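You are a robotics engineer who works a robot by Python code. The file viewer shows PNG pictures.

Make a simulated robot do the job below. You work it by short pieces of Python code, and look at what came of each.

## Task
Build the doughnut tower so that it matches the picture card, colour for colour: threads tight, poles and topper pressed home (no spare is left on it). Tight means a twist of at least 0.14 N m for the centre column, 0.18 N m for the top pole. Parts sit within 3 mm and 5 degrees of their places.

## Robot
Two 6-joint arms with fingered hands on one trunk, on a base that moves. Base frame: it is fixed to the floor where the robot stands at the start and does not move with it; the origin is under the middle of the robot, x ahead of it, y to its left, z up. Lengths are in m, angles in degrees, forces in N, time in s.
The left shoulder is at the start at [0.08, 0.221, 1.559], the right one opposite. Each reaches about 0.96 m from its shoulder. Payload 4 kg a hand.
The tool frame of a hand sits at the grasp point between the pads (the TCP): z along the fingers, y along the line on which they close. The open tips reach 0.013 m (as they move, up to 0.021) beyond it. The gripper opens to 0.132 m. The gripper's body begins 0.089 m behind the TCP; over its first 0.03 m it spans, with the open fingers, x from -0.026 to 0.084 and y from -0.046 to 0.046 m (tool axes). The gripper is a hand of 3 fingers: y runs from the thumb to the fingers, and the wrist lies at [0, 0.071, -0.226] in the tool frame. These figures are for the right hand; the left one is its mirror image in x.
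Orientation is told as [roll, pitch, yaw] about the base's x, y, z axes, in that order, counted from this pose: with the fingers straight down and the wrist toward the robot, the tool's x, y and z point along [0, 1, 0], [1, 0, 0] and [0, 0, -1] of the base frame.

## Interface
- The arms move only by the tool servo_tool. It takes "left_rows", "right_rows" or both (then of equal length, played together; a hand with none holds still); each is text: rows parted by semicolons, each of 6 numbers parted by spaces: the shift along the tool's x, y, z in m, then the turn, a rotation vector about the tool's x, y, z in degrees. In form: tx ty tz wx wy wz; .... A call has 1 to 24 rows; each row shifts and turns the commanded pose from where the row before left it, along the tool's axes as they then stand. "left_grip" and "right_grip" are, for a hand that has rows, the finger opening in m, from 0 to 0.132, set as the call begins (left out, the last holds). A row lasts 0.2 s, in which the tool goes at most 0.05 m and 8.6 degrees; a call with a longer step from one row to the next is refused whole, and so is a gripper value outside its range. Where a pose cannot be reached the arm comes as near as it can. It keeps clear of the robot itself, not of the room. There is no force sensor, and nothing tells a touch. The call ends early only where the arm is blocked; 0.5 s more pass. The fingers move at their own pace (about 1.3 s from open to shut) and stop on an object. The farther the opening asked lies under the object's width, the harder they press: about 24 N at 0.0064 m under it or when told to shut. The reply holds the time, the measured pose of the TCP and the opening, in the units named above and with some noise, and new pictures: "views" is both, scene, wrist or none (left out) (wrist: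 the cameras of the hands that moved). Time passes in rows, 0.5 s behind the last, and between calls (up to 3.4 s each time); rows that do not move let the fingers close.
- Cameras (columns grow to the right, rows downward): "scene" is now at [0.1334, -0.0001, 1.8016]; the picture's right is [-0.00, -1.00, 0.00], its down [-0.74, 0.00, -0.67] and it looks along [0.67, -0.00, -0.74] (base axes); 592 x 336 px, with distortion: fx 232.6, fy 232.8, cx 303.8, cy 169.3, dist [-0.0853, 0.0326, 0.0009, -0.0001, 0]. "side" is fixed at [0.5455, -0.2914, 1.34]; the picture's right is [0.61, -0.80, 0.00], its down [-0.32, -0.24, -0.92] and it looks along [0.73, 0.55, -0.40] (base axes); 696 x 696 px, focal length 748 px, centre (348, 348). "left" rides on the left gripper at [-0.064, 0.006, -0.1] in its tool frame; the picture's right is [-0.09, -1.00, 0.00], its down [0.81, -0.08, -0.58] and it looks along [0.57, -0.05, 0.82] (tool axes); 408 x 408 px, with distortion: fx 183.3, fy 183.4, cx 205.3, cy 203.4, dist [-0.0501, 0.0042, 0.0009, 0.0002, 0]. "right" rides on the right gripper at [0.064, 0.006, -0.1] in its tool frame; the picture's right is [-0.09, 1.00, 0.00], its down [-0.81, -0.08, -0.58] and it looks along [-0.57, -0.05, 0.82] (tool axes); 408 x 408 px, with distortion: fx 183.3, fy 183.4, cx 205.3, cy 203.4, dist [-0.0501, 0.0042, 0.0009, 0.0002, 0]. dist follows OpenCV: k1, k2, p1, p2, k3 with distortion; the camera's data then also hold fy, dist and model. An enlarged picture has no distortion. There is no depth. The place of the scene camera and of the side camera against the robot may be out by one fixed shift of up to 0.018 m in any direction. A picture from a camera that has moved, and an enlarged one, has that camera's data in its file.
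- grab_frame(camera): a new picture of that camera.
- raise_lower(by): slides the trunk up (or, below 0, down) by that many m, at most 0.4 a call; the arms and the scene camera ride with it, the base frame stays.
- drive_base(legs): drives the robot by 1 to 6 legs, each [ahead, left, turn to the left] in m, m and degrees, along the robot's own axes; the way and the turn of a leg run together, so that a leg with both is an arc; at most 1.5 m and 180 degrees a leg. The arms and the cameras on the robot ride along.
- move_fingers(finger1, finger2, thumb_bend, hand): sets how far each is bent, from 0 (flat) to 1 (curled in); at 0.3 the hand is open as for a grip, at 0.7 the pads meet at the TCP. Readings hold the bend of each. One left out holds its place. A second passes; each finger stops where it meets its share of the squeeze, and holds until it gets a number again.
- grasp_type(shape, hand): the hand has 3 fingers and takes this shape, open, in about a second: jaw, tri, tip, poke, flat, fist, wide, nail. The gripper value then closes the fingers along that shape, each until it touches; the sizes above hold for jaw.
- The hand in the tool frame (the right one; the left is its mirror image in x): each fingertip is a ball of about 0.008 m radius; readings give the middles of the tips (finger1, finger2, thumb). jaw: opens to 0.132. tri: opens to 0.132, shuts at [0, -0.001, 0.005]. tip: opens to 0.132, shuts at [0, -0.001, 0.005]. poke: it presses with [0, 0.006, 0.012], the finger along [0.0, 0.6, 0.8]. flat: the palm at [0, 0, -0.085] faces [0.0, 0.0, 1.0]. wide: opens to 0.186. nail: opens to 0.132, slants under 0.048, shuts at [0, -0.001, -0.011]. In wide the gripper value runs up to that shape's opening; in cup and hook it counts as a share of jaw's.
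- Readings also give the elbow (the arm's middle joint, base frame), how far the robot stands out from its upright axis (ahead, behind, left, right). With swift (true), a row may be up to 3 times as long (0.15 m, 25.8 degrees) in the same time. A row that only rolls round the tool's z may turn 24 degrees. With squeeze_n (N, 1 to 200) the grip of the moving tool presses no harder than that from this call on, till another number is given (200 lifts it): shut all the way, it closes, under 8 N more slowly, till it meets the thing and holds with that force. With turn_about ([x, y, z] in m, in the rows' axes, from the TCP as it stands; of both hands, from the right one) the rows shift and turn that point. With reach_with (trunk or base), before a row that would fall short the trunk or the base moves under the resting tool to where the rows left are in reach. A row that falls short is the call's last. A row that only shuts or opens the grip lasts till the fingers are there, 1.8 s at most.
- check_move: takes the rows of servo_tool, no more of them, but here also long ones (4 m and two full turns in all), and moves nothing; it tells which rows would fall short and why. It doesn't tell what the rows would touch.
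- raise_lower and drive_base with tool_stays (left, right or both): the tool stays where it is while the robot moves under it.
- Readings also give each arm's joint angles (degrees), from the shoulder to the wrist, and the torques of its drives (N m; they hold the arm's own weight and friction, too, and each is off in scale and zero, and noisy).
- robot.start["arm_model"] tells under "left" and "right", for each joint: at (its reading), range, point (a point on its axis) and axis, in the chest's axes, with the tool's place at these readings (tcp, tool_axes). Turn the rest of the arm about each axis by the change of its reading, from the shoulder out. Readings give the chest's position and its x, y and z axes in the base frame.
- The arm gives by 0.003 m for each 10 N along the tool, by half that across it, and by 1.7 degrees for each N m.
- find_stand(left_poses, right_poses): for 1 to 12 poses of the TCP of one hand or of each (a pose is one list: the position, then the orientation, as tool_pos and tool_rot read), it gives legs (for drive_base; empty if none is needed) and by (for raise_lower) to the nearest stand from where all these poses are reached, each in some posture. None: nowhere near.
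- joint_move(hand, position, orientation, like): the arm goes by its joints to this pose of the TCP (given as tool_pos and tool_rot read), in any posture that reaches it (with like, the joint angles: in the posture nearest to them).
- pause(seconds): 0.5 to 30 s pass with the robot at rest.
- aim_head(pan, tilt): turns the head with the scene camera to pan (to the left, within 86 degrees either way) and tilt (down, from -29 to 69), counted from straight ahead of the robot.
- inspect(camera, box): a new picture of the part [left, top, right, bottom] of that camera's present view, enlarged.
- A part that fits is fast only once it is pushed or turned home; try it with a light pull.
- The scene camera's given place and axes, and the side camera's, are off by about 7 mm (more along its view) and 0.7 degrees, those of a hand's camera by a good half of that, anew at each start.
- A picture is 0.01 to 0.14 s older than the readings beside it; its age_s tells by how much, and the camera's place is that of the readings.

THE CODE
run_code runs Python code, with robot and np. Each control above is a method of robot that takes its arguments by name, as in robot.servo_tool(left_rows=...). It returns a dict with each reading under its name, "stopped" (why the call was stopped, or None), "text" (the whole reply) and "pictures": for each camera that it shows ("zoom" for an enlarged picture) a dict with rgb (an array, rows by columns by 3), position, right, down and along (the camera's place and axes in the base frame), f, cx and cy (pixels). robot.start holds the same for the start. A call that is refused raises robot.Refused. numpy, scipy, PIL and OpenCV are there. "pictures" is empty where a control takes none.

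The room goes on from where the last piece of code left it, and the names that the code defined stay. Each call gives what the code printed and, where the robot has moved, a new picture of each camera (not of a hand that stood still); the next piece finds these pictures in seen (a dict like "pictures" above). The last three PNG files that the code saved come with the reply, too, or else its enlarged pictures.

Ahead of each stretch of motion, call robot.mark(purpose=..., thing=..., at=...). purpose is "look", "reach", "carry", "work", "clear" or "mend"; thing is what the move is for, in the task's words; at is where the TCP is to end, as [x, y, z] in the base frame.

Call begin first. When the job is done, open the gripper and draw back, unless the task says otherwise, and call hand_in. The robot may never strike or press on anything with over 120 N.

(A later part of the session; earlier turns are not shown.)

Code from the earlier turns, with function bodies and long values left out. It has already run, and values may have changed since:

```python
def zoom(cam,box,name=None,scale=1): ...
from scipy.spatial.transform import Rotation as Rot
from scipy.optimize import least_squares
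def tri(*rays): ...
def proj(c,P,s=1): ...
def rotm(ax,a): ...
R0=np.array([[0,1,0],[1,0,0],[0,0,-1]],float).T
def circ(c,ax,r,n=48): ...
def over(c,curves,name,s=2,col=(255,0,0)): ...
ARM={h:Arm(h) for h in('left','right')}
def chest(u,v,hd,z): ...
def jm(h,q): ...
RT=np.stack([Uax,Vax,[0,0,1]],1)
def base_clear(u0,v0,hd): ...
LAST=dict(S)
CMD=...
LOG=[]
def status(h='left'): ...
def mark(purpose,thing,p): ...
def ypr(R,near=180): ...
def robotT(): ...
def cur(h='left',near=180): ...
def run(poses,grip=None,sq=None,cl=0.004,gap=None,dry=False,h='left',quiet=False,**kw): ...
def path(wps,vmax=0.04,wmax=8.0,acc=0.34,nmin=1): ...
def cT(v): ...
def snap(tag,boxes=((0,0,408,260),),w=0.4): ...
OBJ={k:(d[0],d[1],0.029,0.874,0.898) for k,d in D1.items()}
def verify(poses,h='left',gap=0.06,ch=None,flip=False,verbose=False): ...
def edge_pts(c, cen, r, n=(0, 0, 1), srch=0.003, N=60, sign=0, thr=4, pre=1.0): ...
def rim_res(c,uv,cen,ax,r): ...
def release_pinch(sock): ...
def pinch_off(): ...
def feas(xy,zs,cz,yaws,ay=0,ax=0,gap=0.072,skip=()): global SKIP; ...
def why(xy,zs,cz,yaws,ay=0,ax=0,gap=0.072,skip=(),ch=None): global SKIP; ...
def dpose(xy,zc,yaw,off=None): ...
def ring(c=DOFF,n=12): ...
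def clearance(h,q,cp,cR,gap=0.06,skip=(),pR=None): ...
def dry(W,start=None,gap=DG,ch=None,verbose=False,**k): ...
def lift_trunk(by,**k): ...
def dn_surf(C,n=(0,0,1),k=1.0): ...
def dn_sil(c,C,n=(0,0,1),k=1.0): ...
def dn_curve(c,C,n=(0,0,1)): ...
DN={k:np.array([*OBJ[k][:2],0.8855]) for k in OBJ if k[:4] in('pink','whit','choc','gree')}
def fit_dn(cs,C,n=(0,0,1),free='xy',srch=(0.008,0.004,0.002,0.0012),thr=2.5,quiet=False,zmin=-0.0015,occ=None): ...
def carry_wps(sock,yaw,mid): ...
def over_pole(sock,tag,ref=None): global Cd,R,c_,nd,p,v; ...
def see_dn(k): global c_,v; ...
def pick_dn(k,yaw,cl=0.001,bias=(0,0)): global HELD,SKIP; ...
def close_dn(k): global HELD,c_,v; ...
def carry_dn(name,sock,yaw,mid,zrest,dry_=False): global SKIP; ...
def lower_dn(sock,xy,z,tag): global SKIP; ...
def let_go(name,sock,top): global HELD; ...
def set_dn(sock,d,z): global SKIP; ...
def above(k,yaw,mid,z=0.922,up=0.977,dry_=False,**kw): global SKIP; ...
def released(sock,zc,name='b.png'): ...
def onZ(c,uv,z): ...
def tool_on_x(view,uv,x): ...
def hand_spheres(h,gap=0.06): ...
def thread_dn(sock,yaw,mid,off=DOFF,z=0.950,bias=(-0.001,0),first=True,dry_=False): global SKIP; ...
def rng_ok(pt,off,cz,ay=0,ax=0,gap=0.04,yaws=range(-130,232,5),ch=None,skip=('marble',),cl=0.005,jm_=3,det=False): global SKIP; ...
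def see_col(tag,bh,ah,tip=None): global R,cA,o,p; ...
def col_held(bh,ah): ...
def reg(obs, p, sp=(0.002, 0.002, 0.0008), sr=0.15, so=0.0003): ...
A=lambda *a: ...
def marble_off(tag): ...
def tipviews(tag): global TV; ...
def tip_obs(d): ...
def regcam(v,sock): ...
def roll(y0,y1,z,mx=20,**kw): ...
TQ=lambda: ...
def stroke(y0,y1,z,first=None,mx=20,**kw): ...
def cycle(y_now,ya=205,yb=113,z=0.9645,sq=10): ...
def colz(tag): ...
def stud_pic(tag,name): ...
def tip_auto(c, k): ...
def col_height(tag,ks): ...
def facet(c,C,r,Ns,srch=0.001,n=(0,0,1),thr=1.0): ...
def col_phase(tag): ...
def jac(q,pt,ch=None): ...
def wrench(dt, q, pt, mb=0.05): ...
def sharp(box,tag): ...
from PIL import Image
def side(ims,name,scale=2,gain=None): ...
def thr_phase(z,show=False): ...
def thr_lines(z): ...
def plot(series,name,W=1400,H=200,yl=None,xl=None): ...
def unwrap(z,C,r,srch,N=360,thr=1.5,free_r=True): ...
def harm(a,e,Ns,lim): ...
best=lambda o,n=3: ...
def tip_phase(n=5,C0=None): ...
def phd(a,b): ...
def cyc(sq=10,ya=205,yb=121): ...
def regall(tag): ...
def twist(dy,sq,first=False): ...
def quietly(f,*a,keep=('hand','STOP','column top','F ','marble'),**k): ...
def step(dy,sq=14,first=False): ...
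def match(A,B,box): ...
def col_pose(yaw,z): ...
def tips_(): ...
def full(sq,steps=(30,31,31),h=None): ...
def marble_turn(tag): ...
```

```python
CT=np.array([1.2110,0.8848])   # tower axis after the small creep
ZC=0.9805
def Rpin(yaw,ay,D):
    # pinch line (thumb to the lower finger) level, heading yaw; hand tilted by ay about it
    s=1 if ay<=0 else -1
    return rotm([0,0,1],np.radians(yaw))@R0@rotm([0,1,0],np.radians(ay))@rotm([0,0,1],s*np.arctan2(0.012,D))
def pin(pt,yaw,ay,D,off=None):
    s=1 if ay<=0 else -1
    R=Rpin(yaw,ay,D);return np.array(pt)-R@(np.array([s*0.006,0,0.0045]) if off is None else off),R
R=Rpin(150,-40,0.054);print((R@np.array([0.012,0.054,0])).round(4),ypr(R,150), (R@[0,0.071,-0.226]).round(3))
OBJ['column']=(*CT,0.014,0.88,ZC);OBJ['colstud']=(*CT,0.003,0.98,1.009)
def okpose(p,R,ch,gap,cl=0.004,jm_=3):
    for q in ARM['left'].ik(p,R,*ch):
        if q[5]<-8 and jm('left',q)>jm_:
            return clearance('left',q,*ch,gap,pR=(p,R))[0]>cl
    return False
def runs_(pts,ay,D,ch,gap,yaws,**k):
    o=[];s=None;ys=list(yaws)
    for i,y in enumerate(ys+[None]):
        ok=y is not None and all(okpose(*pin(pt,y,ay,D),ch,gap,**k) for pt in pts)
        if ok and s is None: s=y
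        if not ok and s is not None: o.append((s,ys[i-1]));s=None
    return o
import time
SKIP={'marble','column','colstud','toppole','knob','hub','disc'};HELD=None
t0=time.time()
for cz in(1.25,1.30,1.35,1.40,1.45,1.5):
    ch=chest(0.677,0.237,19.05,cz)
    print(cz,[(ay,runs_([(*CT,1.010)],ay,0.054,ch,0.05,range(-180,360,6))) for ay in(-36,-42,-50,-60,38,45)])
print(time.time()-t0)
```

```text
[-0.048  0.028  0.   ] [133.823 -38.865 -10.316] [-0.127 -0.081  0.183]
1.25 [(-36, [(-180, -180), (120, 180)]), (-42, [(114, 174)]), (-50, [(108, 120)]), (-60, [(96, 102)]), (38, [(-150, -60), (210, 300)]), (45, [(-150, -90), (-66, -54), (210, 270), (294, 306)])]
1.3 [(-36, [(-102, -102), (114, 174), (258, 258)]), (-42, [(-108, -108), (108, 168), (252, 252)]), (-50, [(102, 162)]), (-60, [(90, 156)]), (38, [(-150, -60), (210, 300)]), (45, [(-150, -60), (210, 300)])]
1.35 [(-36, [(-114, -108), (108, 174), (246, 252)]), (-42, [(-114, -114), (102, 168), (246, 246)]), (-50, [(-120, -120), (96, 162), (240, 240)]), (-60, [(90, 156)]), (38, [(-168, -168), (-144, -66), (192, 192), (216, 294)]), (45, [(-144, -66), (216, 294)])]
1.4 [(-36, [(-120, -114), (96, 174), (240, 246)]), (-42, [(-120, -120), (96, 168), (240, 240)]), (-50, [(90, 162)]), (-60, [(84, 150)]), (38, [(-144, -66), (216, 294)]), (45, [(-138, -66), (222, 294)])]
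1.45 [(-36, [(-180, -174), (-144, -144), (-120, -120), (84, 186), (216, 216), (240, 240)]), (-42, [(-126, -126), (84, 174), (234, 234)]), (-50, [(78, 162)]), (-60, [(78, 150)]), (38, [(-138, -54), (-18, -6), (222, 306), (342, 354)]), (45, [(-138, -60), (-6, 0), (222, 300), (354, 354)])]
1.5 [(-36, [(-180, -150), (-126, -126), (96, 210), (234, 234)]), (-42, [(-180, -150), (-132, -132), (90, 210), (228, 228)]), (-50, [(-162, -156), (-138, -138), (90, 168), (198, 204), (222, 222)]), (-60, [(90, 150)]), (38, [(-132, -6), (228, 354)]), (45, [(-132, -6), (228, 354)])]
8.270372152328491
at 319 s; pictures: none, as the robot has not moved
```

```python
def longest(pts,ay,D,ch,gap,step=6,**k):
    r=runs_(pts,ay,D,ch,gap,range(30,420,step),**k)
    return max(r,key=lambda a:a[1]-a[0]) if r else (0,0)
t0=time.time()
for st in((0.677,0.237,19),(0.60,0.21,19),(0.52,0.183,19),(0.68,0.237,40),(0.68,0.15,19),(0.78,0.20,19),(0.78,0.12,30)):
    for cz in(1.46,1.52,1.58):
        ch=chest(*st,cz)
        print(st,cz,round(base_clear(*st),3),[(ay,longest([(*CT,1.010)],ay,0.054,ch,0.05)) for ay in(-34,-40,34,40)])
print(time.time()-t0)
```

```text
(0.677, 0.237, 19) 1.46 0.03 [(-34, (90, 192)), (-40, (84, 180)), (34, (222, 312)), (40, (222, 306))]
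(0.677, 0.237, 19) 1.52 0.03 [(-34, (102, 210)), (-40, (96, 210)), (34, (228, 348)), (40, (228, 354))]
(0.677, 0.237, 19) 1.58 0.03 [(-34, (120, 204)), (-40, (114, 204)), (34, (240, 336)), (40, (240, 336))]
(0.6, 0.21, 19) 1.46 0.039 [(-34, (114, 204)), (-40, (108, 204)), (34, (234, 324)), (40, (234, 330))]
(0.6, 0.21, 19) 1.52 0.039 [(-34, (132, 192)), (-40, (120, 192)), (34, (252, 312)), (40, (246, 318))]
(0.6, 0.21, 19) 1.58 0.039 [(-34, (0, 0)), (-40, (138, 168)), (34, (0, 0)), (40, (264, 294))]
(0.52, 0.183, 19) 1.46 0.038 [(-34, (0, 0)), (-40, (0, 0)), (34, (0, 0)), (40, (0, 0))]
(0.52, 0.183, 19) 1.52 0.038 [(-34, (0, 0)), (-40, (0, 0)), (34, (0, 0)), (40, (0, 0))]
(0.52, 0.183, 19) 1.58 0.038 [(-34, (0, 0)), (-40, (0, 0)), (34, (0, 0)), (40, (0, 0))]
(0.68, 0.237, 40) 1.46 0.07 [(-34, (114, 204)), (-40, (108, 204)), (34, (228, 324)), (40, (234, 330))]
(0.68, 0.237, 40) 1.52 0.07 [(-34, (132, 192)), (-40, (120, 192)), (34, (246, 312)), (40, (246, 318))]
(0.68, 0.237, 40) 1.58 0.07 [(-34, (162, 162)), (-40, (138, 174)), (34, (276, 282)), (40, (264, 300))]
(0.68, 0.15, 19) 1.46 0.092 [(-34, (108, 216)), (-40, (102, 216)), (34, (234, 342)), (40, (234, 348))]
(0.68, 0.15, 19) 1.52 0.092 [(-34, (126, 210)), (-40, (114, 204)), (34, (240, 330)), (40, (240, 336))]
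(0.68, 0.15, 19) 1.58 0.092 [(-34, (144, 192)), (-40, (132, 192)), (34, (264, 312)), (40, (258, 318))]
(0.78, 0.2, 19) 1.46 0.007 [(-34, (108, 162)), (-40, (102, 162)), (34, (228, 282)), (40, (228, 288))]
(0.78, 0.2, 19) 1.52 0.007 [(-34, (90, 222)), (-40, (84, 216)), (34, (234, 360)), (40, (234, 366))]
(0.78, 0.2, 19) 1.58 0.007 [(-34, (108, 216)), (-40, (102, 216)), (34, (234, 366)), (40, (240, 366))]
(0.78, 0.12, 30) 1.46 0.082 [(-34, (108, 222)), (-40, (102, 222)), (34, (234, 354)), (40, (240, 354))]
(0.78, 0.12, 30) 1.52 0.082 [(-34, (120, 216)), (-40, (114, 216)), (34, (240, 342)), (40, (246, 348))]
(0.78, 0.12, 30) 1.58 0.082 [(-34, (138, 210)), (-40, (126, 204)), (34, (258, 324)), (40, (252, 330))]
6.739826440811157
at 319 s; pictures: none, as the robot has not moved
```

```python
ST=(0.677,0.237,19.05)
ND=np.array([-0.143,0,1.]);ND/=np.linalg.norm(ND);RD=Rot.align_vectors([ND],[[0,0,1]])[0].as_matrix()
HUBT=np.array([0.8471,0.9288,0.906]);HP=HUBT-ND*0.006
def runs2(fs,ch,gap,yaws=range(30,300,6),**k):
    o=[];s=None;ys=list(yaws)
    for i,y in enumerate(ys+[None]):
        ok=y is not None and all(okpose(*f(y),ch,gap,**k) for f in fs)
        if ok and s is None: s=y
        if not ok and s is not None:
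            if ys[i-1]>s:o.append((s,ys[i-1]))
            s=None
    return o
def pinT(pt,y,ay,D,Q):
    R=Q@Rpin(y,ay,D);return np.array(pt)-R@np.array([0.006,0,0.0045]),R
for cz in(1.30,1.35,1.40,1.45,1.50):
    ch=chest(*ST,cz);print('cz',cz)
    SKIP={'hub','disc'}
    print('  disc pick',[(ay,runs2([lambda y:pinT(HP,y,ay,0.054,RD)],ch,0.06)) for ay in(-36,-44)])
    SKIP={'hub','disc','column','colstud','marble'}
    print('  disc put',[(ay,runs2([lambda y:pin((*CT,0.994),y,ay,0.054),lambda y:pin((*CT,1.03),y,ay,0.054)],ch,0.05)) for ay in(-36,-44)])
    SKIP={'hub','disc','knob','toppole'}
    print('  knob pick',[(ay,runs2([lambda y:pin((0.7092,0.6782,0.883),y,ay,0.054)],ch,0.06)) for ay in(-38,-44)])
    for k in('pinkD','whiteC','chocC'):
        SKIP={'hub','disc','knob','toppole','pinkD',k}|({'whiteC'} if k=='chocC' else set())
        print('  ',k,[(ay,runs2([lambda y:pin(DN[k],y,ay,0.068)],ch,0.07)) for ay in(-50,-58,-66)])
    SKIP={'hub','disc','knob','toppole','pinkD','whiteC','chocC','topper'}
    print('  topper',[(ay,runs2([lambda y:pin((0.6454,0.7695,0.898),y,ay,0.04)],ch,0.05)) for ay in(-55,-62,-70)])
    print('  thread',[(ay,runs2([lambda y:pin((*CT,1.118),y,ay,0.068),lambda y:pin((*CT,1.025),y,ay,0.068)],ch,0.07)) for ay in(-50,-58,-66)])
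    print('  top',[(ay,runs2([lambda y:pin((*CT,1.130),y,ay,0.04),lambda y:pin((*CT,1.105),y,ay,0.04)],ch,0.05)) for ay in(-55,-62,-70)])
```

```text
cz 1.3
  disc pick [(-36, [(228, 252), (288, 294)]), (-44, [(234, 252)])]
  disc put [(-36, [(168, 174)]), (-44, [(108, 168)])]
  knob pick [(-38, []), (-44, [])]
   pinkD [(-50, []), (-58, []), (-66, [])]
   whiteC [(-50, []), (-58, [(126, 138)]), (-66, [(126, 180)])]
   chocC [(-50, [(114, 192)]), (-58, [(114, 198)]), (-66, [(108, 198)])]
  topper [(-55, [(240, 276)]), (-62, [(222, 270)]), (-70, [(198, 270)])]
  thread [(-50, []), (-58, []), (-66, [(144, 150)])]
  top [(-55, []), (-62, []), (-70, [(144, 156)])]
cz 1.35
  disc pick [(-36, [(198, 246), (282, 294)]), (-44, [(186, 246), (282, 294)])]
  disc put [(-36, [(168, 174)]), (-44, [(102, 168)])]
  knob pick [(-38, [(270, 294)]), (-44, [(276, 294)])]
   pinkD [(-50, [(144, 156), (270, 276)]), (-58, [(144, 162)]), (-66, [])]
   whiteC [(-50, [(126, 180)]), (-58, [(126, 180)]), (-66, [(126, 180)])]
   chocC [(-50, [(108, 210)]), (-58, [(108, 204)]), (-66, [(108, 198)])]
  topper [(-55, [(192, 270)]), (-62, [(192, 270)]), (-70, [(198, 270)])]
  thread [(-50, []), (-58, []), (-66, [(144, 150)])]
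  top [(-55, []), (-62, [(222, 228)]), (-70, [(144, 156), (216, 228)])]
cz 1.4
  disc pick [(-36, [(132, 246), (276, 294)]), (-44, [(156, 246), (276, 294)])]
  disc put [(-36, [(168, 174)]), (-44, [(96, 162)])]
  knob pick [(-38, [(258, 294)]), (-44, [(258, 294)])]
   pinkD [(-50, [(138, 156), (246, 282)]), (-58, [(144, 162), (252, 282)]), (-66, [(252, 276)])]
   whiteC [(-50, [(120, 180)]), (-58, [(120, 180)]), (-66, [(120, 168)])]
   chocC [(-50, [(108, 198)]), (-58, [(102, 192)]), (-66, [(102, 186)])]
  topper [(-55, [(192, 258)]), (-62, [(192, 252)]), (-70, [(198, 240)])]
  thread [(-50, []), (-58, []), (-66, [(144, 150)])]
  top [(-55, []), (-62, [(168, 228)]), (-70, [(144, 162), (186, 222)])]
cz 1.45
  disc pick [(-36, [(126, 240), (270, 294)]), (-44, [(120, 240), (270, 294)])]
  disc put [(-36, [(174, 180)]), (-44, [(84, 168)])]
  knob pick [(-38, [(258, 294)]), (-44, [(258, 294)])]
   pinkD [(-50, [(138, 156), (228, 294)]), (-58, [(138, 162), (240, 288)]), (-66, [(252, 282)])]
   whiteC [(-50, [(114, 180)]), (-58, [(114, 174)]), (-66, [(114, 156)])]
   chocC [(-50, [(102, 192)]), (-58, [(96, 186)]), (-66, [(96, 174)])]
  topper [(-55, [(192, 246)]), (-62, [(192, 240)]), (-70, [(198, 222)])]
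  thread [(-50, []), (-58, []), (-66, [(144, 150)])]
  top [(-55, []), (-62, [(168, 222)]), (-70, [(144, 216)])]
cz 1.5
  disc pick [(-36, [(114, 240), (264, 294)]), (-44, [(114, 234), (264, 294)])]
  disc put [(-36, [(174, 192)]), (-44, [(90, 174), (198, 204)])]
  knob pick [(-38, [(258, 294)]), (-44, [(258, 294)])]
   pinkD [(-50, [(132, 156), (228, 294)]), (-58, [(132, 162), (240, 294)]), (-66, [(252, 282)])]
   whiteC [(-50, [(108, 180)]), (-58, [(108, 162)]), (-66, [(108, 156), (168, 180)])]
   chocC [(-50, [(96, 186)]), (-58, [(90, 174)]), (-66, [(90, 156), (198, 204)])]
  topper [(-55, [(192, 240), (282, 294)]), (-62, [(192, 228), (276, 294)]), (-70, [(198, 204), (270, 294)])]
  thread [(-50, []), (-58, []), (-66, [(144, 150)])]
  top [(-55, []), (-62, [(168, 216)]), (-70, [(144, 210)])]
at 319 s; pictures: none, as the robot has not moved
```

```python
def okq(p,R,ch,gap,cl=0.006,jm_=4):
    for q in ARM['left'].ik(p,R,*ch):
        if q[5]<-12 and jm('left',q)>jm_ and q[6]>-90:
            return clearance('left',q,*ch,gap,pR=(p,R))[0]>cl
    return False
def best_run(fs,ch,gap,yaws=range(80,241,8)):
    b=(0,-1);s=None;ys=list(yaws)
    for i,y in enumerate(ys+[None]):
        ok=y is not None and all(okq(*f(y),ch,gap) for f in fs)
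        if ok and s is None: s=y
        if not ok and s is not None:
            if ys[i-1]-s>b[1]-b[0]:b=(s,ys[i-1])
            s=None
    return b if b[1]>0 else None
def survey(st,czs,a1=-42,a2=-64):
    global SKIP
    out={}
    for cz in czs:
        ch=chest(*st,cz);o={}
        SKIP={'hub','disc'};o['dpick']=best_run([lambda y:pinT(HP,y,a1,0.054,RD)],ch,0.06)
        SKIP={'hub','disc','column','colstud','marble'};o['dput']=best_run([lambda y:pin((*CT,0.994),y,a1,0.054),lambda y:pin((*CT,1.028),y,a1,0.054)],ch,0.05)
        o['screw']=best_run([lambda y:pin((*CT,1.010),y,a1,0.054)],ch,0.05)
        SKIP|={'knob','toppole'};o['knob']=best_run([lambda y:pin((0.7092,0.6782,0.883),y,a1,0.054)],ch,0.06)
        for k in('pinkD','whiteC','chocC'):
            SKIP=SKIP|{k};o[k]=best_run([lambda y:pin(DN[k],y,a2,0.068)],ch,0.07)
        SKIP|={'topper'};o['topper']=best_run([lambda y:pin((0.6454,0.7695,0.898),y,a2,0.04)],ch,0.05)
        o['thread']=best_run([lambda y:pin((*CT,1.116),y,a2,0.068),lambda y:pin((*CT,1.025),y,a2,0.068)],ch,0.07)
        o['top']=best_run([lambda y:pin((*CT,1.128),y,a2,0.04),lambda y:pin((*CT,1.105),y,a2,0.04)],ch,0.05)
        out[cz]=o;print(st,cz,' '.join('%s %s'%(k,'-' if v is None else '%d..%d'%v) for k,v in o.items()))
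    return out
t0=time.time()
for st in((0.68,0.15,19),(0.72,0.08,19),(0.78,0.12,30),(0.80,0.04,30),(0.70,0.06,0),(0.85,0.1,50)):
    print('base clear',round(base_clear(*st),3));survey(st,(1.34,1.41,1.48))
print(time.time()-t0)
```

```text
base clear 0.092
(0.68, 0.15, 19) 1.34 dpick 184..240 dput 104..160 screw 96..160 knob 168..168 pinkD 144..152 whiteC 128..176 chocC 112..208 topper 176..240 thread - top 184..224
(0.68, 0.15, 19) 1.41 dpick 128..240 dput 96..160 screw 96..160 knob 160..168 pinkD 136..152 whiteC 120..176 chocC 104..200 topper 176..240 thread - top 168..216
(0.68, 0.15, 19) 1.48 dpick 104..240 dput 112..208 screw 104..208 knob 144..168 pinkD 128..152 whiteC 112..168 chocC 104..184 topper 176..240 thread - top 168..216
base clear 0.138
(0.72, 0.08, 19) 1.34 dpick 176..240 dput 104..152 screw 104..152 knob 168..168 pinkD 144..152 whiteC 136..176 chocC 120..208 topper 176..240 thread - top 168..224
(0.72, 0.08, 19) 1.41 dpick 112..240 dput 112..152 screw 112..160 knob 160..168 pinkD 144..152 whiteC 128..176 chocC 112..208 topper 176..240 thread - top 168..224
(0.72, 0.08, 19) 1.48 dpick 128..240 dput 120..208 screw 120..208 knob 152..168 pinkD 136..152 whiteC 120..176 chocC 104..200 topper 176..240 thread - top 168..216
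base clear 0.082
(0.78, 0.12, 30) 1.34 dpick 176..240 dput 112..152 screw 112..152 knob - pinkD 152..152 whiteC 136..176 chocC 120..208 topper 168..240 thread - top 176..232
(0.78, 0.12, 30) 1.41 dpick 128..240 dput 96..152 screw 96..152 knob 168..168 pinkD 144..152 whiteC 128..176 chocC 120..208 topper 160..240 thread - top 168..224
(0.78, 0.12, 30) 1.48 dpick 120..240 dput 104..160 screw 104..216 knob 152..168 pinkD 136..152 whiteC 128..176 chocC 112..192 topper 152..240 thread - top 168..216
base clear 0.072
(0.8, 0.04, 30) 1.34 dpick 128..240 dput 112..144 screw 112..144 knob 168..168 pinkD 144..152 whiteC 136..176 chocC 128..208 topper 160..240 thread - top 168..224
(0.8, 0.04, 30) 1.41 dpick 136..240 dput 120..152 screw 120..152 knob 160..168 pinkD 144..152 whiteC 128..176 chocC 120..208 topper 152..240 thread - top 168..224
(0.8, 0.04, 30) 1.48 dpick 152..240 dput 136..208 screw 128..208 knob 152..168 pinkD 136..152 whiteC 120..176 chocC 112..208 topper 136..240 thread - top 160..216
base clear 0.172
(0.7, 0.06, 0) 1.34 dpick 160..240 dput 104..144 screw 104..144 knob - pinkD - whiteC 160..176 chocC 128..208 topper 224..240 thread - top 168..232
(0.7, 0.06, 0) 1.41 dpick 128..240 dput 112..144 screw 112..152 knob - pinkD - whiteC 160..176 chocC 120..208 topper 224..240 thread - top 160..224
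(0.7, 0.06, 0) 1.48 dpick 144..240 dput 128..216 screw 120..216 knob - pinkD - whiteC 160..176 chocC 112..208 topper 224..240 thread - top 160..224
base clear 0.013
(0.85, 0.1, 50) 1.34 dpick 168..240 dput 104..152 screw 104..152 knob 168..168 pinkD 144..152 whiteC 136..176 chocC 120..208 topper 160..240 thread - top 168..224
(0.85, 0.1, 50) 1.41 dpick 120..240 dput 112..152 screw 112..160 knob 160..168 pinkD 144..152 whiteC 128..176 chocC 112..208 topper 152..240 thread - top 168..224
(0.85, 0.1, 50) 1.48 dpick 136..240 dput 128..208 screw 120..208 knob 152..168 pinkD 136..152 whiteC 120..176 chocC 104..200 topper 144..240 thread - top 168..216
14.944658994674683
at 319 s; pictures: none, as the robot has not moved
```

```python
for st in((0.68,0.15,19),(0.72,0.15,19),(0.72,0.14,25),(0.68,0.18,19)):
    print('base clear',round(base_clear(*st),3));survey(st,(1.44,1.46,1.48,1.50),a1=-40,a2=-58)
ch=chest(0.70,0.15,19,1.47)
SKIP={'hub','disc','column','colstud','marble','knob','toppole','pinkD','whiteC','chocC','topper'}
for z in(1.116,1.09,1.07,1.047,1.024):
    print(z,[(ay,runs2([lambda y:pin((*CT,z),y,ay,0.068)],ch,0.07,yaws=range(80,241,4),cl=0.008)) for ay in(-46,-52,-58,-64,-70)])
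```

```text
base clear 0.092
(0.68, 0.15, 19) 1.44 dpick 120..240 dput 104..168 screw 104..176 knob 152..168 pinkD 136..152 whiteC 120..176 chocC 104..200 topper 176..240 thread - top -
(0.68, 0.15, 19) 1.46 dpick 112..240 dput 104..168 screw 104..208 knob 152..168 pinkD 136..152 whiteC 120..176 chocC 104..200 topper 176..240 thread - top -
(0.68, 0.15, 19) 1.48 dpick 104..240 dput 112..208 screw 112..208 knob 144..168 pinkD 128..152 whiteC 112..176 chocC 104..192 topper 176..240 thread - top -
(0.68, 0.15, 19) 1.5 dpick 112..240 dput 112..208 screw 112..208 knob 144..168 pinkD 128..152 whiteC 112..176 chocC 96..192 topper 176..240 thread - top -
base clear 0.073
(0.72, 0.15, 19) 1.44 dpick 128..240 dput 96..160 screw 96..160 knob 168..168 pinkD 144..152 whiteC 128..176 chocC 112..200 topper 192..240 thread - top -
(0.72, 0.15, 19) 1.46 dpick 120..240 dput 96..160 screw 96..168 knob 168..168 pinkD 144..152 whiteC 128..176 chocC 112..200 topper 192..240 thread - top -
(0.72, 0.15, 19) 1.48 dpick 104..240 dput 104..168 screw 104..216 knob 168..168 pinkD 136..152 whiteC 120..176 chocC 112..192 topper 192..240 thread - top -
(0.72, 0.15, 19) 1.5 dpick 112..240 dput 104..208 screw 104..216 knob 168..168 pinkD 136..152 whiteC 120..176 chocC 104..192 topper 192..240 thread - top -
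base clear 0.084
(0.72, 0.14, 25) 1.44 dpick 120..240 dput 104..160 screw 104..168 knob 160..168 pinkD 136..152 whiteC 120..176 chocC 112..200 topper 152..240 thread - top -
(0.72, 0.14, 25) 1.46 dpick 104..240 dput 104..168 screw 104..216 knob 152..168 pinkD 136..152 whiteC 120..176 chocC 104..200 topper 152..240 thread - top -
(0.72, 0.14, 25) 1.48 dpick 104..240 dput 112..208 screw 112..208 knob 152..168 pinkD 136..152 whiteC 120..176 chocC 104..200 topper 152..240 thread - top -
(0.72, 0.14, 25) 1.5 dpick 112..240 dput 112..208 screw 112..208 knob 144..168 pinkD 128..152 whiteC 112..176 chocC 104..192 topper 144..240 thread - top -
base clear 0.068
(0.68, 0.18, 19) 1.44 dpick 128..240 dput 96..168 screw 96..168 knob 152..168 pinkD 136..152 whiteC 120..176 chocC 104..192 topper 184..240 thread - top -
(0.68, 0.18, 19) 1.46 dpick 120..240 dput 96..168 screw 96..208 knob 152..168 pinkD 136..152 whiteC 120..176 chocC 104..192 topper 184..240 thread - top -
(0.68, 0.18, 19) 1.48 dpick 112..240 dput 104..176 screw 104..208 knob 152..168 pinkD 136..152 whiteC 112..176 chocC 104..192 topper 184..240 thread - top -
(0.68, 0.18, 19) 1.5 dpick 96..240 dput 104..208 screw 104..208 knob 144..168 pinkD 128..152 whiteC 112..168 chocC 96..184 topper 184..240 thread - top -
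1.116 [(-46, []), (-52, []), (-58, [(172, 216)]), (-64, [(148, 216)]), (-70, [(88, 212)])]
1.09 [(-46, []), (-52, [(180, 216)]), (-58, [(152, 216)]), (-64, [(92, 212)]), (-70, [(88, 152)])]
1.07 [(-46, [(196, 216)]), (-52, [(156, 216)]), (-58, [(92, 212)]), (-64, [(92, 156)]), (-70, [(92, 148)])]
1.047 [(-46, [(160, 216)]), (-52, [(92, 212)]), (-58, [(92, 160), (204, 208)]), (-64, [(92, 148)]), (-70, [(92, 148)])]
1.024 [(-46, [(96, 212)]), (-52, [(96, 160)]), (-58, [(92, 152)]), (-64, [(92, 148)]), (-70, [(96, 148)])]
at 319 s; pictures: none, as the robot has not moved
```

```python
def scan(f,ch,gap,yaws):
    out=[]
    for y in yaws:
        p,R=f(y);v=verify([(p,R)],gap=gap,ch=ch)
        if isinstance(v,str): out.append('%d:-'%y)
        else:
            q=[q for q in ARM['left'].ik(p,R,*ch) if q[5]<0][0];out.append('%d:%d %s j%d q7=%d'%(y,v[0][0]*1000,v[0][1],v[1],q[6]))
    return ' | '.join(out)
SKIP={'hub','disc'}
for st,cz in((ST,1.347),((0.71,0.145,25),1.347),((0.71,0.145,25),1.48)):
    ch=chest(*st,cz)
    for ay in(-38,-44): print(st,cz,ay,scan(lambda y:pinT(HP,y,ay,0.054,RD),ch,0.06,range(130,241,15)))
SKIP={'hub','disc','column','colstud','marble'}
for st in(ST,(0.71,0.145,25)):
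    for ay in(-38,-42): print(st,'put',ay,scan(lambda y:pin((*CT,1.027),y,ay,0.054),chest(*st,1.48),0.05,range(110,220,15)))
```

```text
(0.677, 0.237, 19.05) 1.347 -38 130:-22 fore1-toppole j-1 q7=38 | 145:-23 fore1-toppole j10 q7=50 | 160:-23 fore1-toppole j21 q7=63 | 175:-12 fore1-toppole j28 q7=77 | 190:1 fore1-toppole j27 q7=95 | 205:12 fore1-toppole j27 q7=115 | 220:24 fore1-toppole j29 q7=134 | 235:32 fore1-toppole j19 q7=152
(0.677, 0.237, 19.05) 1.347 -44 130:-20 fore1-toppole j2 q7=33 | 145:-24 fore1-toppole j14 q7=44 | 160:-16 fore1-toppole j27 q7=57 | 175:-5 fore2-toppole j27 q7=72 | 190:10 fore2-toppole j26 q7=92 | 205:22 fore1-toppole j27 q7=114 | 220:32 fore1-toppole j30 q7=136 | 235:40 fore1-toppole j18 q7=153
(0.71, 0.145, 25) 1.347 -38 130:-4 fore1-toppole j1 q7=32 | 145:-11 fore1-toppole j11 q7=46 | 160:-13 fore1-toppole j22 q7=59 | 175:-2 fore1-toppole j33 q7=73 | 190:13 fore1-toppole j42 q7=90 | 205:29 fore1-toppole j41 q7=108 | 220:45 fore1-toppole j43 q7=128 | 235:59 fore1-toppole j25 q7=146
(0.71, 0.145, 25) 1.347 -44 130:-9 fore1-toppole j4 q7=28 | 145:-18 fore1-toppole j15 q7=41 | 160:-11 fore1-toppole j27 q7=54 | 175:0 fore2-toppole j38 q7=69 | 190:20 fore2-toppole j40 q7=86 | 205:40 fore1-toppole j40 q7=107 | 220:54 fore1-toppole j42 q7=129 | 235:66 fing-table j24 q7=148
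(0.71, 0.145, 25) 1.48 -38 130:65 fing-table j14 q7=13 | 145:58 fore1-toppole j23 q7=27 | 160:55 fore1-toppole j35 q7=41 | 175:60 fore2-toppole j47 q7=57 | 190:63 fing-table j53 q7=75 | 205:64 fing-table j58 q7=98 | 220:64 fing-table j46 q7=125 | 235:65 fing-table j20 q7=151
(0.71, 0.145, 25) 1.48 -44 130:63 fore1-toppole j16 q7=8 | 145:49 fore1-toppole j27 q7=22 | 160:47 fore2-toppole j39 q7=35 | 175:49 fore2-toppole j49 q7=51 | 190:61 fore2-toppole j55 q7=71 | 205:64 fing-table j60 q7=98 | 220:65 fing-table j41 q7=130 | 235:66 fing-table j15 q7=156
(0.677, 0.237, 19.05) put -38 110:3 wrist-shelf j18 q7=43 | 125:3 wrist-shelf j28 q7=57 | 140:4 wrist-shelf j38 q7=72 | 155:6 wrist-shelf j46 q7=89 | 170:14 wrist-shelf j53 q7=108 | 185:14 wrist-shelf j43 q7=128 | 200:9 wrist-shelf j23 q7=148 | 215:8 wrist-shelf j3 q7=168
(0.677, 0.237, 19.05) put -42 110:12 wrist-shelf j20 q7=40 | 125:12 wrist-shelf j31 q7=55 | 140:13 wrist-shelf j41 q7=70 | 155:15 wrist-shelf j50 q7=87 | 170:25 wrist-shelf j56 q7=107 | 185:15 fore2-card j42 q7=129 | 200:10 fore1-card j21 q7=150 | 215:22 wrist-shelf j2 q7=169
(0.71, 0.145, 25) put -38 110:3 wrist-shelf j22 q7=30 | 125:3 wrist-shelf j30 q7=47 | 140:3 wrist-shelf j39 q7=62 | 155:5 wrist-shelf j48 q7=79 | 170:9 wrist-shelf j52 q7=97 | 185:18 wrist-shelf j49 q7=119 | 200:11 wrist-shelf j30 q7=141 | 215:8 wrist-shelf j6 q7=165
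(0.71, 0.145, 25) put -42 110:12 wrist-shelf j23 q7=28 | 125:12 wrist-shelf j32 q7=44 | 140:12 wrist-shelf j42 q7=60 | 155:14 wrist-shelf j51 q7=77 | 170:25 wrist-shelf j54 q7=97 | 185:25 wrist-shelf j50 q7=119 | 200:22 wrist-shelf j28 q7=143 | 215:22 wrist-shelf j4 q7=167
at 319 s; pictures: none, as the robot has not moved
```

```python
a=zoom('scene',(225,130,345,240),'a.png',2)
b=zoom('left',(0,200,170,370),'b.png',2)
```

```text
at 319 s; pictures: a.png, b.png
```

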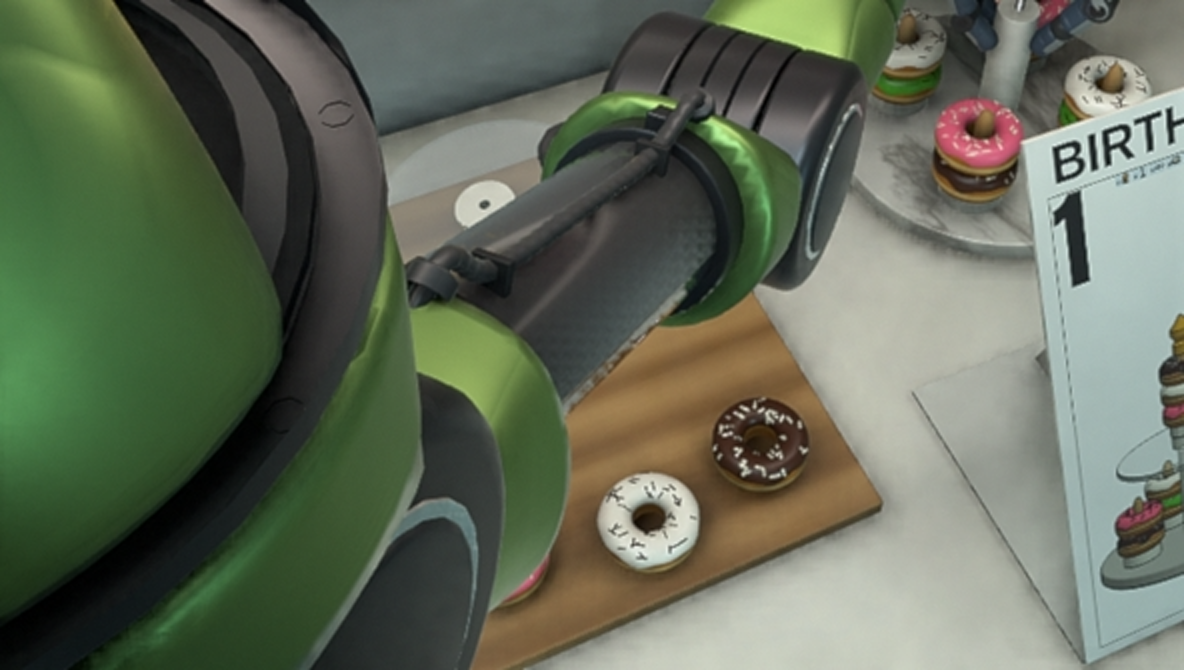

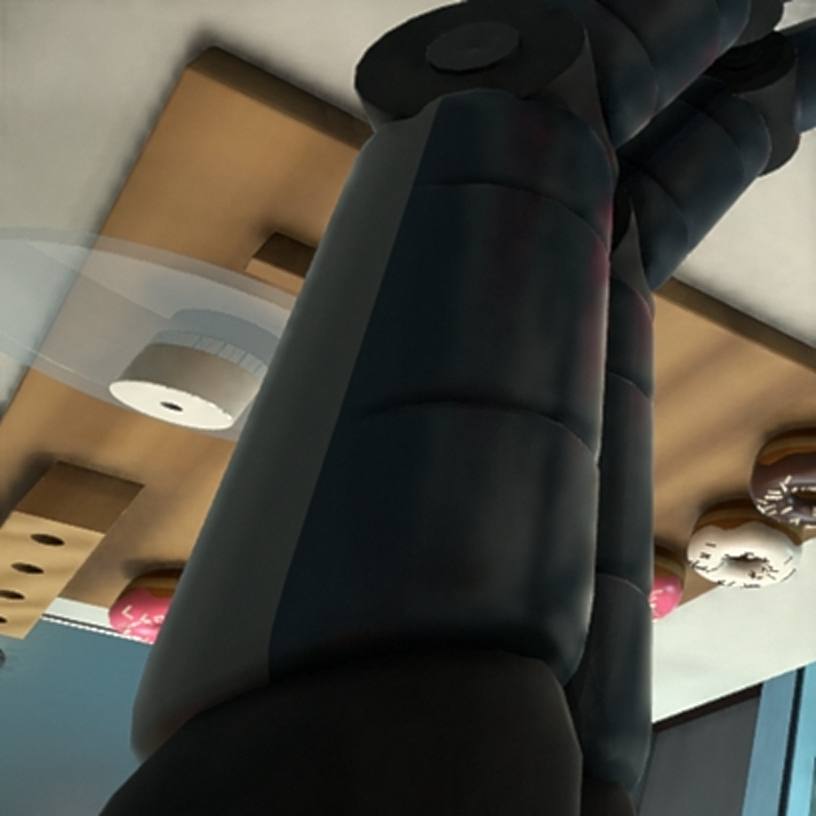

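```python
vh=snap('hub1',((14,252,74,312),),w=0)[0]
Image.fromarray(np.asarray(vh['rgb']).astype(np.uint8)).resize((1224,1224),Image.BICUBIC).save('a.png')
c=cT(vh);print(c['position'])
for dz in(0,-0.005,-0.01,-0.015,-0.019):
    P_=circ(HUBT+ND*dz,ND,0.02,73);uv=proj(c,P_)*3;i=np.argmin(uv[:,1]);print(dz,uv[i].round(),uv.mean(0).round())
```

```text
[1.253 0.93  1.06 ]
0 [101. 667.] [298. 768.]
-0.005 [168. 610.] [346. 712.]
-0.01 [219. 554.] [393. 657.]
-0.015 [269. 500.] [438. 604.]
-0.019 [308. 458.] [474. 562.]
at 319 s; pictures: a.png
```

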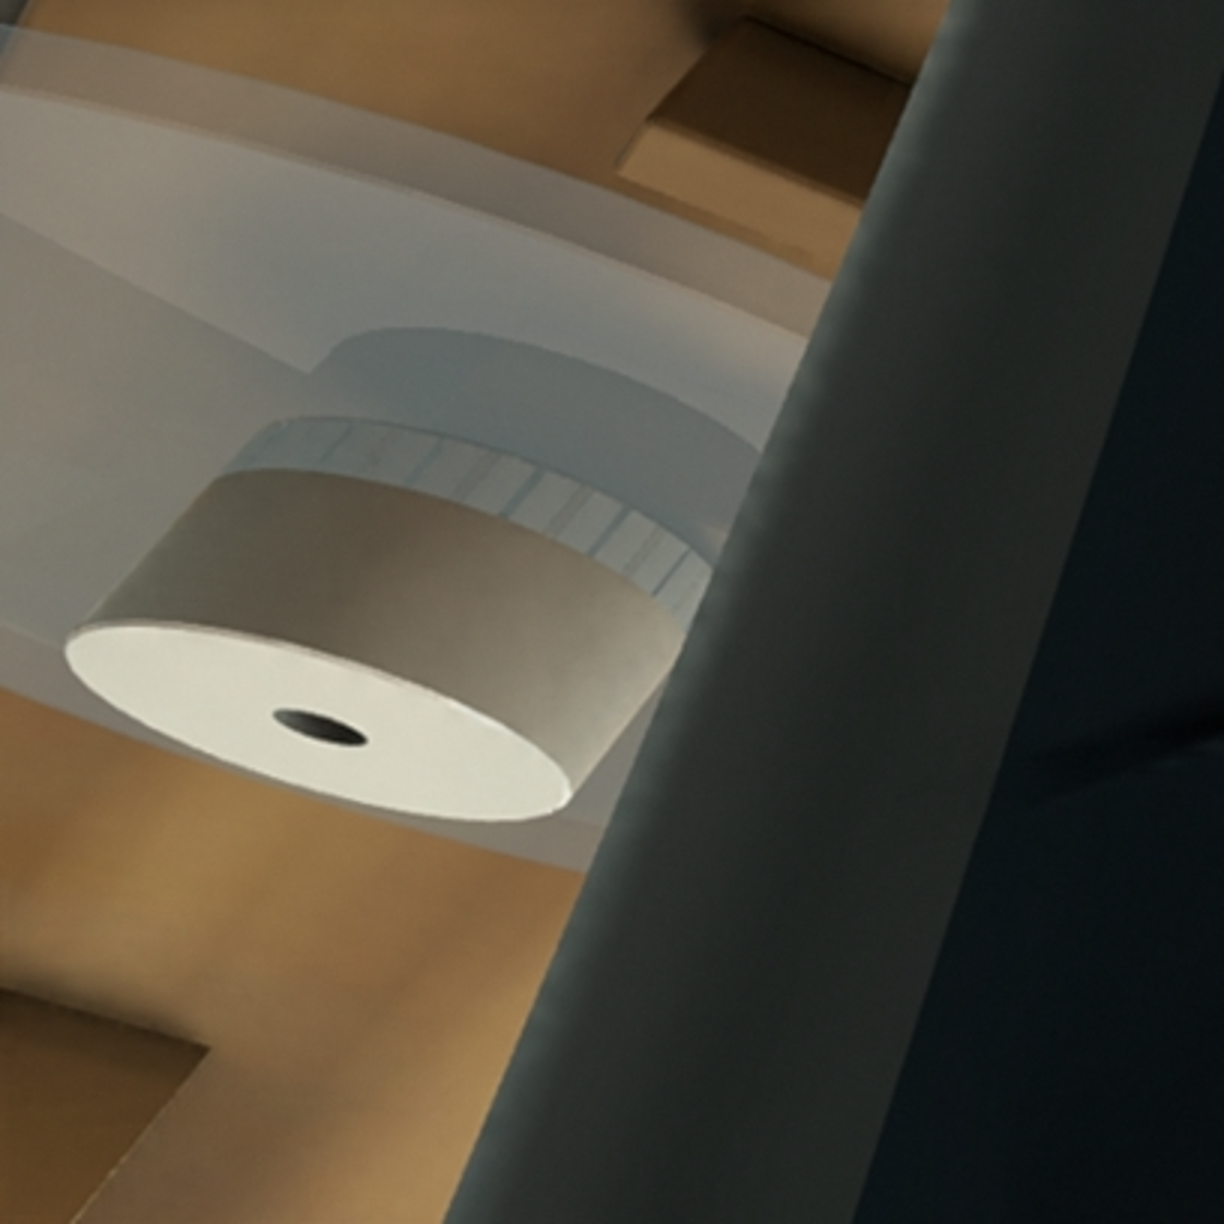

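```python
last=None
for r in LOG:
    b=r['left_bend']
    if abs(b[0]-b[1])>0.035 and b!=last:
        print('%.1f'%r['t'],b,(np.array(r['left_fingertips'])*1000).round(1).tolist(),r['left_finger_gap'],r['left_shape']);last=b
B_=np.array([[r['left_bend'][1],r['left_fingertips'][1][1],r['left_fingertips'][1][2],r['left_bend'][2],r['left_fingertips'][2][1],r['left_fingertips'][2][2]] for r in LOG if r['left_shape']=='tip'])
print(np.polyfit(B_[:,0],B_[:,1],1),np.polyfit(B_[:,3],B_[:,4],1),np.unique(B_[:,0]))
```

```text
34.2 [0.62, 0.66, 0.7] [[-11.6, 21.0, 4.7], [12.2, 13.8, 6.9], [-0.2, -8.2, 3.6]] 0.0166 fingers
56.6 [0.61, 0.73, 0.66] [[-11.9, 23.1, 4.8], [12.0, 3.9, 0.1], [0.1, -17.0, 5.0]] 0.0273 fingers
65.2 [0.61, 0.75, 0.64] [[-11.9, 23.1, 4.8], [11.9, 0.8, -1.9], [-0.3, -19.4, 3.1]] 0.0283 fingers
66.2 [0.61, 0.74, 0.65] [[-11.9, 23.1, 4.8], [12.2, 3.9, -0.6], [-0.3, -17.0, 3.4]] 0.0265 fingers
67.3 [0.6, 0.68, 0.61] [[-11.7, 23.5, 5.0], [12.0, 12.9, 1.6], [-0.4, -22.5, 3.8]] 0.029 tip
73.9 [0.61, 0.71, 0.68] [[-12.1, 22.2, 5.5], [11.9, 7.6, 2.8], [-0.7, -13.5, 4.6]] 0.0222 fingers
79.1 [0.61, 0.7, 0.68] [[-12.1, 22.2, 5.5], [12.2, 7.9, 3.5], [0.0, -10.9, 3.9]] 0.0211 fingers
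83.0 [0.61, 0.71, 0.67] [[-12.1, 22.2, 5.5], [12.0, 8.0, 2.3], [0.1, -14.9, 4.6]] 0.0242 fingers
84.2 [0.61, 0.7, 0.68] [[-12.1, 22.2, 5.5], [12.0, 9.2, 3.2], [0.0, -12.4, 4.0]] 0.0218 fingers
85.1 [0.57, 0.65, 0.63] [[-11.4, 29.5, 5.1], [11.2, 17.9, 3.5], [0.2, -20.7, 3.4]] 0.0277 tip
92.1 [0.61, 0.71, 0.67] [[-11.7, 23.0, 5.6], [12.5, 7.9, 1.8], [-0.9, -13.4, 4.1]] 0.0222 fingers
97.5 [0.61, 0.7, 0.68] [[-11.7, 23.0, 5.6], [11.9, 10.0, 2.9], [0.1, -10.5, 3.3]] 0.0207 fingers
105.0 [0.61, 0.71, 0.67] [[-11.7, 23.0, 5.6], [12.7, 7.9, 2.2], [0.0, -15.0, 5.0]] 0.0248 fingers
106.2 [0.61, 0.69, 0.68] [[-11.7, 23.0, 5.6], [12.4, 11.0, 3.8], [-0.5, -11.5, 2.9]] 0.0203 fingers
107.2 [0.54, 0.6, 0.58] [[-11.9, 35.2, 6.0], [11.4, 23.8, 5.1], [-0.4, -27.8, 3.7]] 0.0415 tip
[-0.164  0.123] [ 0.17  -0.127] [0.31 0.48 0.49 0.5  0.54 0.55 0.56 0.57 0.59 0.6  0.61 0.62 0.63 0.64 0.65 0.66 0.68 0.69]
at 319 s; pictures: none, as the robot has not moved
```

```python
POFF=np.array([0.006,0,0.004])
def W_(pR,near): return [*pR[0],*ypr(pR[1],near)]
def pinT(pt,y,ay,D,Q):
    R=Q@Rpin(y,ay,D);return np.array(pt)-R@POFF,R
def pin(pt,yaw,ay,D,off=None):
    R=Rpin(yaw,ay,D);return np.array(pt)-R@(POFF if off is None else off),R
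OBJ['rack']=OBJ.get('rack',(0.665,0.955,0.06,0.874,0.91))
c0=cur(near=131);print(c0)
HP=HUBT-ND*0.0055
pre=W_(pinT(HP+ND*0.035,214,-42,0.053,RD),200);print(np.round(pre,3))
W=[[c0[0]-0.004,c0[1]-0.003,0.980,131,0,0],[c0[0]-0.05,c0[1]-0.035,0.992,138,-10,0],[1.03,0.865,0.985,172,-28,-6],pre]
SKIP={'marble'};HELD=None
print(dry(W,gap=0.058,verbose=True))
```

```text
[  1.212   0.884   0.962 131.     -0.     -0.   ]
[  0.842   0.931   0.942 203.328 -37.921  -1.367]
1 [1.21  0.882 0.975] [  25.   54.    0.   49.   41. -102.   97.] 0.015 fing-column
2 [1.194 0.867 0.987] [  25.   48.    0.   64.   42. -105.  102.] 0.012 wrist-shelf
3 [1.167 0.85  0.992] [  25.   38.    0.   83.   41. -105.  106.] 0.011 wrist-shelf
4 [1.141 0.85  0.992] [  26.   31.    0.   93.   38. -102.  109.] 0.015 wrist-shelf
5 [1.118 0.852 0.991] [ 26.  27.   0. 101.  33. -99. 112.] 0.019 wrist-shelf
6 [1.096 0.855 0.99 ] [ 26.  23.   0. 107.  28. -97. 115.] 0.024 wrist-shelf
7 [1.073 0.858 0.988] [ 26.  19.   0. 111.  22. -94. 118.] 0.031 wrist-shelf
8 [1.048 0.862 0.986] [ 26.  16.   0. 115.  16. -91. 121.] 0.04 wrist-shelf
9 [1.016 0.868 0.984] [ 26.  12.   0. 119.  10. -89. 124.] 0.049 elbow-toppole
10 [0.98  0.877 0.978] [ 28.   9.   0. 122.   6. -85. 126.] 0.053 elbow-toppole
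11 [0.944 0.889 0.971] [ 31.   5.   0. 123.   2. -82. 128.] 0.05 fing-disc
12 [0.91  0.902 0.962] [ 34.   3.   0. 124.   0. -78. 129.] 0.04 fing-disc
13 [0.876 0.916 0.952] [ 38.   1.   0. 124.   0. -74. 129.] 0.027 fing-hub
14 [0.853 0.926 0.945] [ 42.  -1.   0. 123.   1. -71. 128.] 0.021 fing-hub
15 [0.842 0.931 0.942] [ 43.  -1.   0. 123.   1. -70. 127.] 0.018 fing-disc
(15, ((0.0111, 'wrist-shelf', 3), 10.1, 'maxdq', 19.0))
at 319 s; pictures: none, as the robot has not moved
```

```python
mark('clear','centre column',W[1][:3])
PS=path(W)
SKIP={'marble','column'}
run([CMD['left']]+PS[:3],grip=0.058,sq=10,gap=0.058,dry=True)
robot.mark(purpose='reach',thing='clear disc',at=[float(x) for x in RT@np.array(pre[:3])])
run([CMD['left']]+PS,grip=0.058,sq=10,gap=0.058)
SKIP={'marble'}
```

```text
4 rows ((0.008, 'fing-dFR', 1), 10.1, 'maxdq', 19.0) every row is in reach
16 rows ((0.008, 'fing-dFR', 1), 10.1, 'maxdq', 19.0) every row is in reach
t 324.1 left p [0.839 0.931 0.943] err mm [-2.7  0.3  0.5] rot [-0.09 -0.12  0.08] gap 0.0575 q [44.4, -1.2, 0.0, 123.7, 2.2, -70.5, 126.7] chest z 1.347 stopped None
at 324 s; pictures: scene, left, side
```

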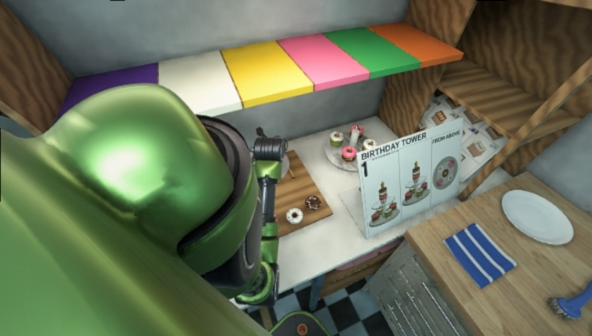

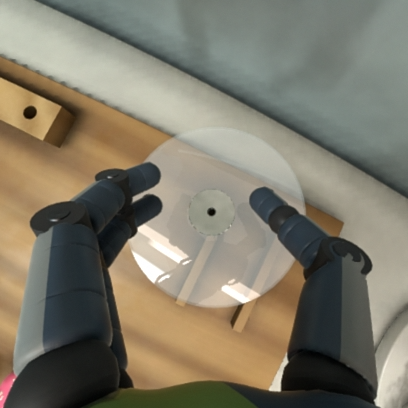

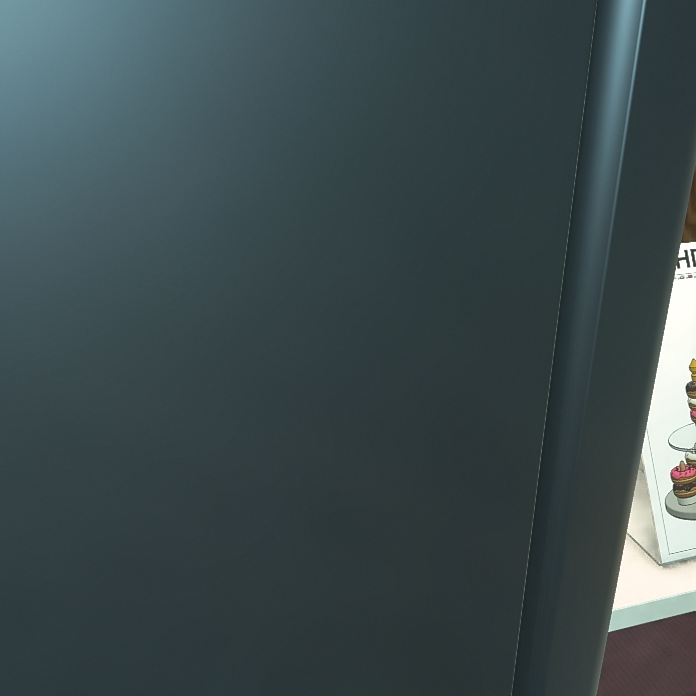

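```python
v1,v2=snap('hub2',((178,178,246,246),(118,115,318,315)),w=0)
c1,c2=cT(v1),cT(v2)
h_=onZ(c1,(204,204),0.906);print(h_)
Image.fromarray(np.hstack([v1['rgb'],v2['rgb']]).astype(np.uint8)).resize((1632,816),Image.BICUBIC).save('a.png')
```

```text
[0.85  0.927 0.906]
at 324 s; pictures: a.png
```

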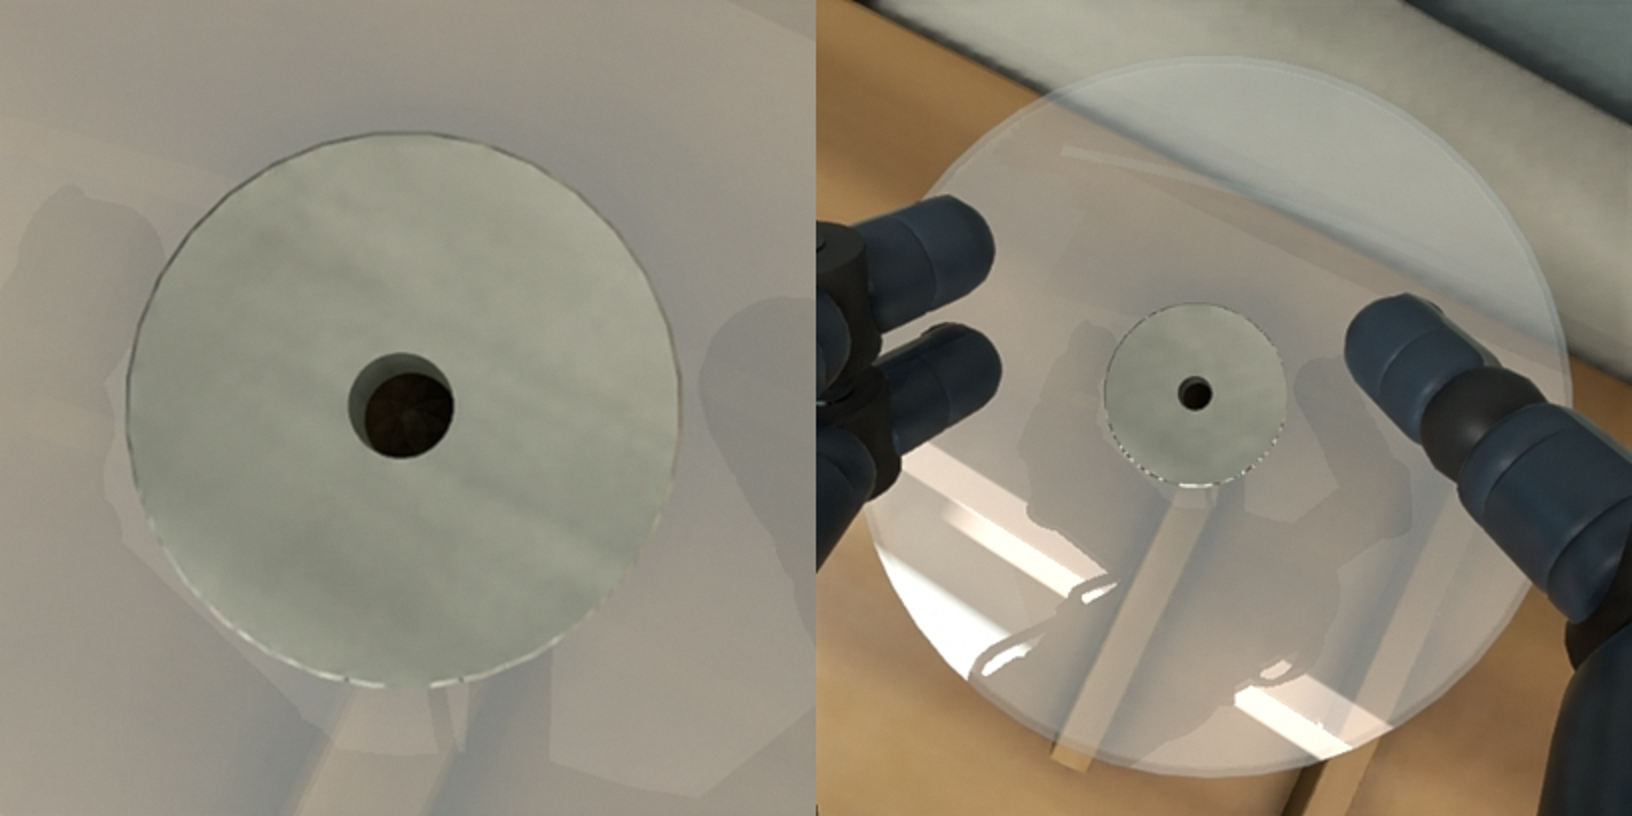

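```python
def nrm(a,b): n=np.array([a,b,1.]);return n/np.linalg.norm(n)
def fit_disc(c1,c2,C,n,show=None,fixr=0.020,hole=True):
    x=np.r_[C,n[:2]/n[2],0.00383,0.085]
    for sr_ in(0.002,0.001,0.0005):
        n=nrm(*x[3:5]);C=x[:3]
        e1=edge_pts(c1,C,fixr,n,sr_,120,thr=1.0);e2=edge_pts(c1,C,x[5],n,min(sr_,0.0006),60,sign=1,thr=1.5)
        e3=edge_pts(c2,C-n*0.015,x[6],n,sr_*2,160,thr=1.0) if c2 is not None else None
        def f(x):
            n=nrm(*x[3:5]);C=x[:3];r=[rim_res(c1,e1,C,n,fixr)/0.0001,rim_res(c1,e2,C,n,x[5])/0.00006]
            if c2 is not None: r.append(rim_res(c2,e3,C-n*0.015,n,x[6])/0.0003)
            return np.concatenate(r+[[(x[6]-0.085)/0.002]])
        s=least_squares(f,x,loss='cauchy',x_scale=1e-3);x=s.x
    n=nrm(*x[3:5]);C=x[:3];print('hub top',C.round(4),'tilt deg',np.degrees(x[3:5]).round(2),'hole r %.2f disc r %.2f'%(x[5]*1000,x[6]*1000),'inl',(np.abs(s.fun)<1.5).sum(),len(s.fun))
    if show:
        over(c1,[circ(C,n,fixr,90),circ(C,n,x[5]),circ(C-n*0.019,n,x[5])],show[0],3)
        if c2 is not None: over(c2,[circ(C-n*0.015,n,x[6],120)],show[1],3)
    return C,n
np.set_printoptions(precision=4,suppress=True)
Ch,nh=fit_disc(c1,c2,onZ(c1,(201,203),0.906),ND,show=('a.png','b.png'))
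cs=cT(vh);print('tri',tri([c1,cs],[np.array([200.7,202.7]),np.array([320,727])/3]) if 'tri' in globals() else '')
```

```text
hub top [0.8493 0.9272 0.9015] tilt deg [-7.52 -0.35] hole r 3.83 disc r 86.76 inl 258 319
Traceback (most recent call last):
  File "code221", line 21, in <module>
    cs=cT(vh);print('tri',tri([c1,cs],[np.array([200.7,202.7]),np.array([320,727])/3]) if 'tri' in globals() else '')
                          ~~~^^^^^^^^^^^^^^^^^^^^^^^^^^^^^^^^^^^^^^^^^^^^^^^^^^^^^^^^^
  File "code6", line 12, in tri
    M=np.eye(3)-np.outer(d,d);A+=M;b+=M@o
                ~~~~~~~~^^^^^
TypeError: unsupported operand type(s) for *: 'dict' and 'dict'
at 324 s; pictures: a.png, b.png
```

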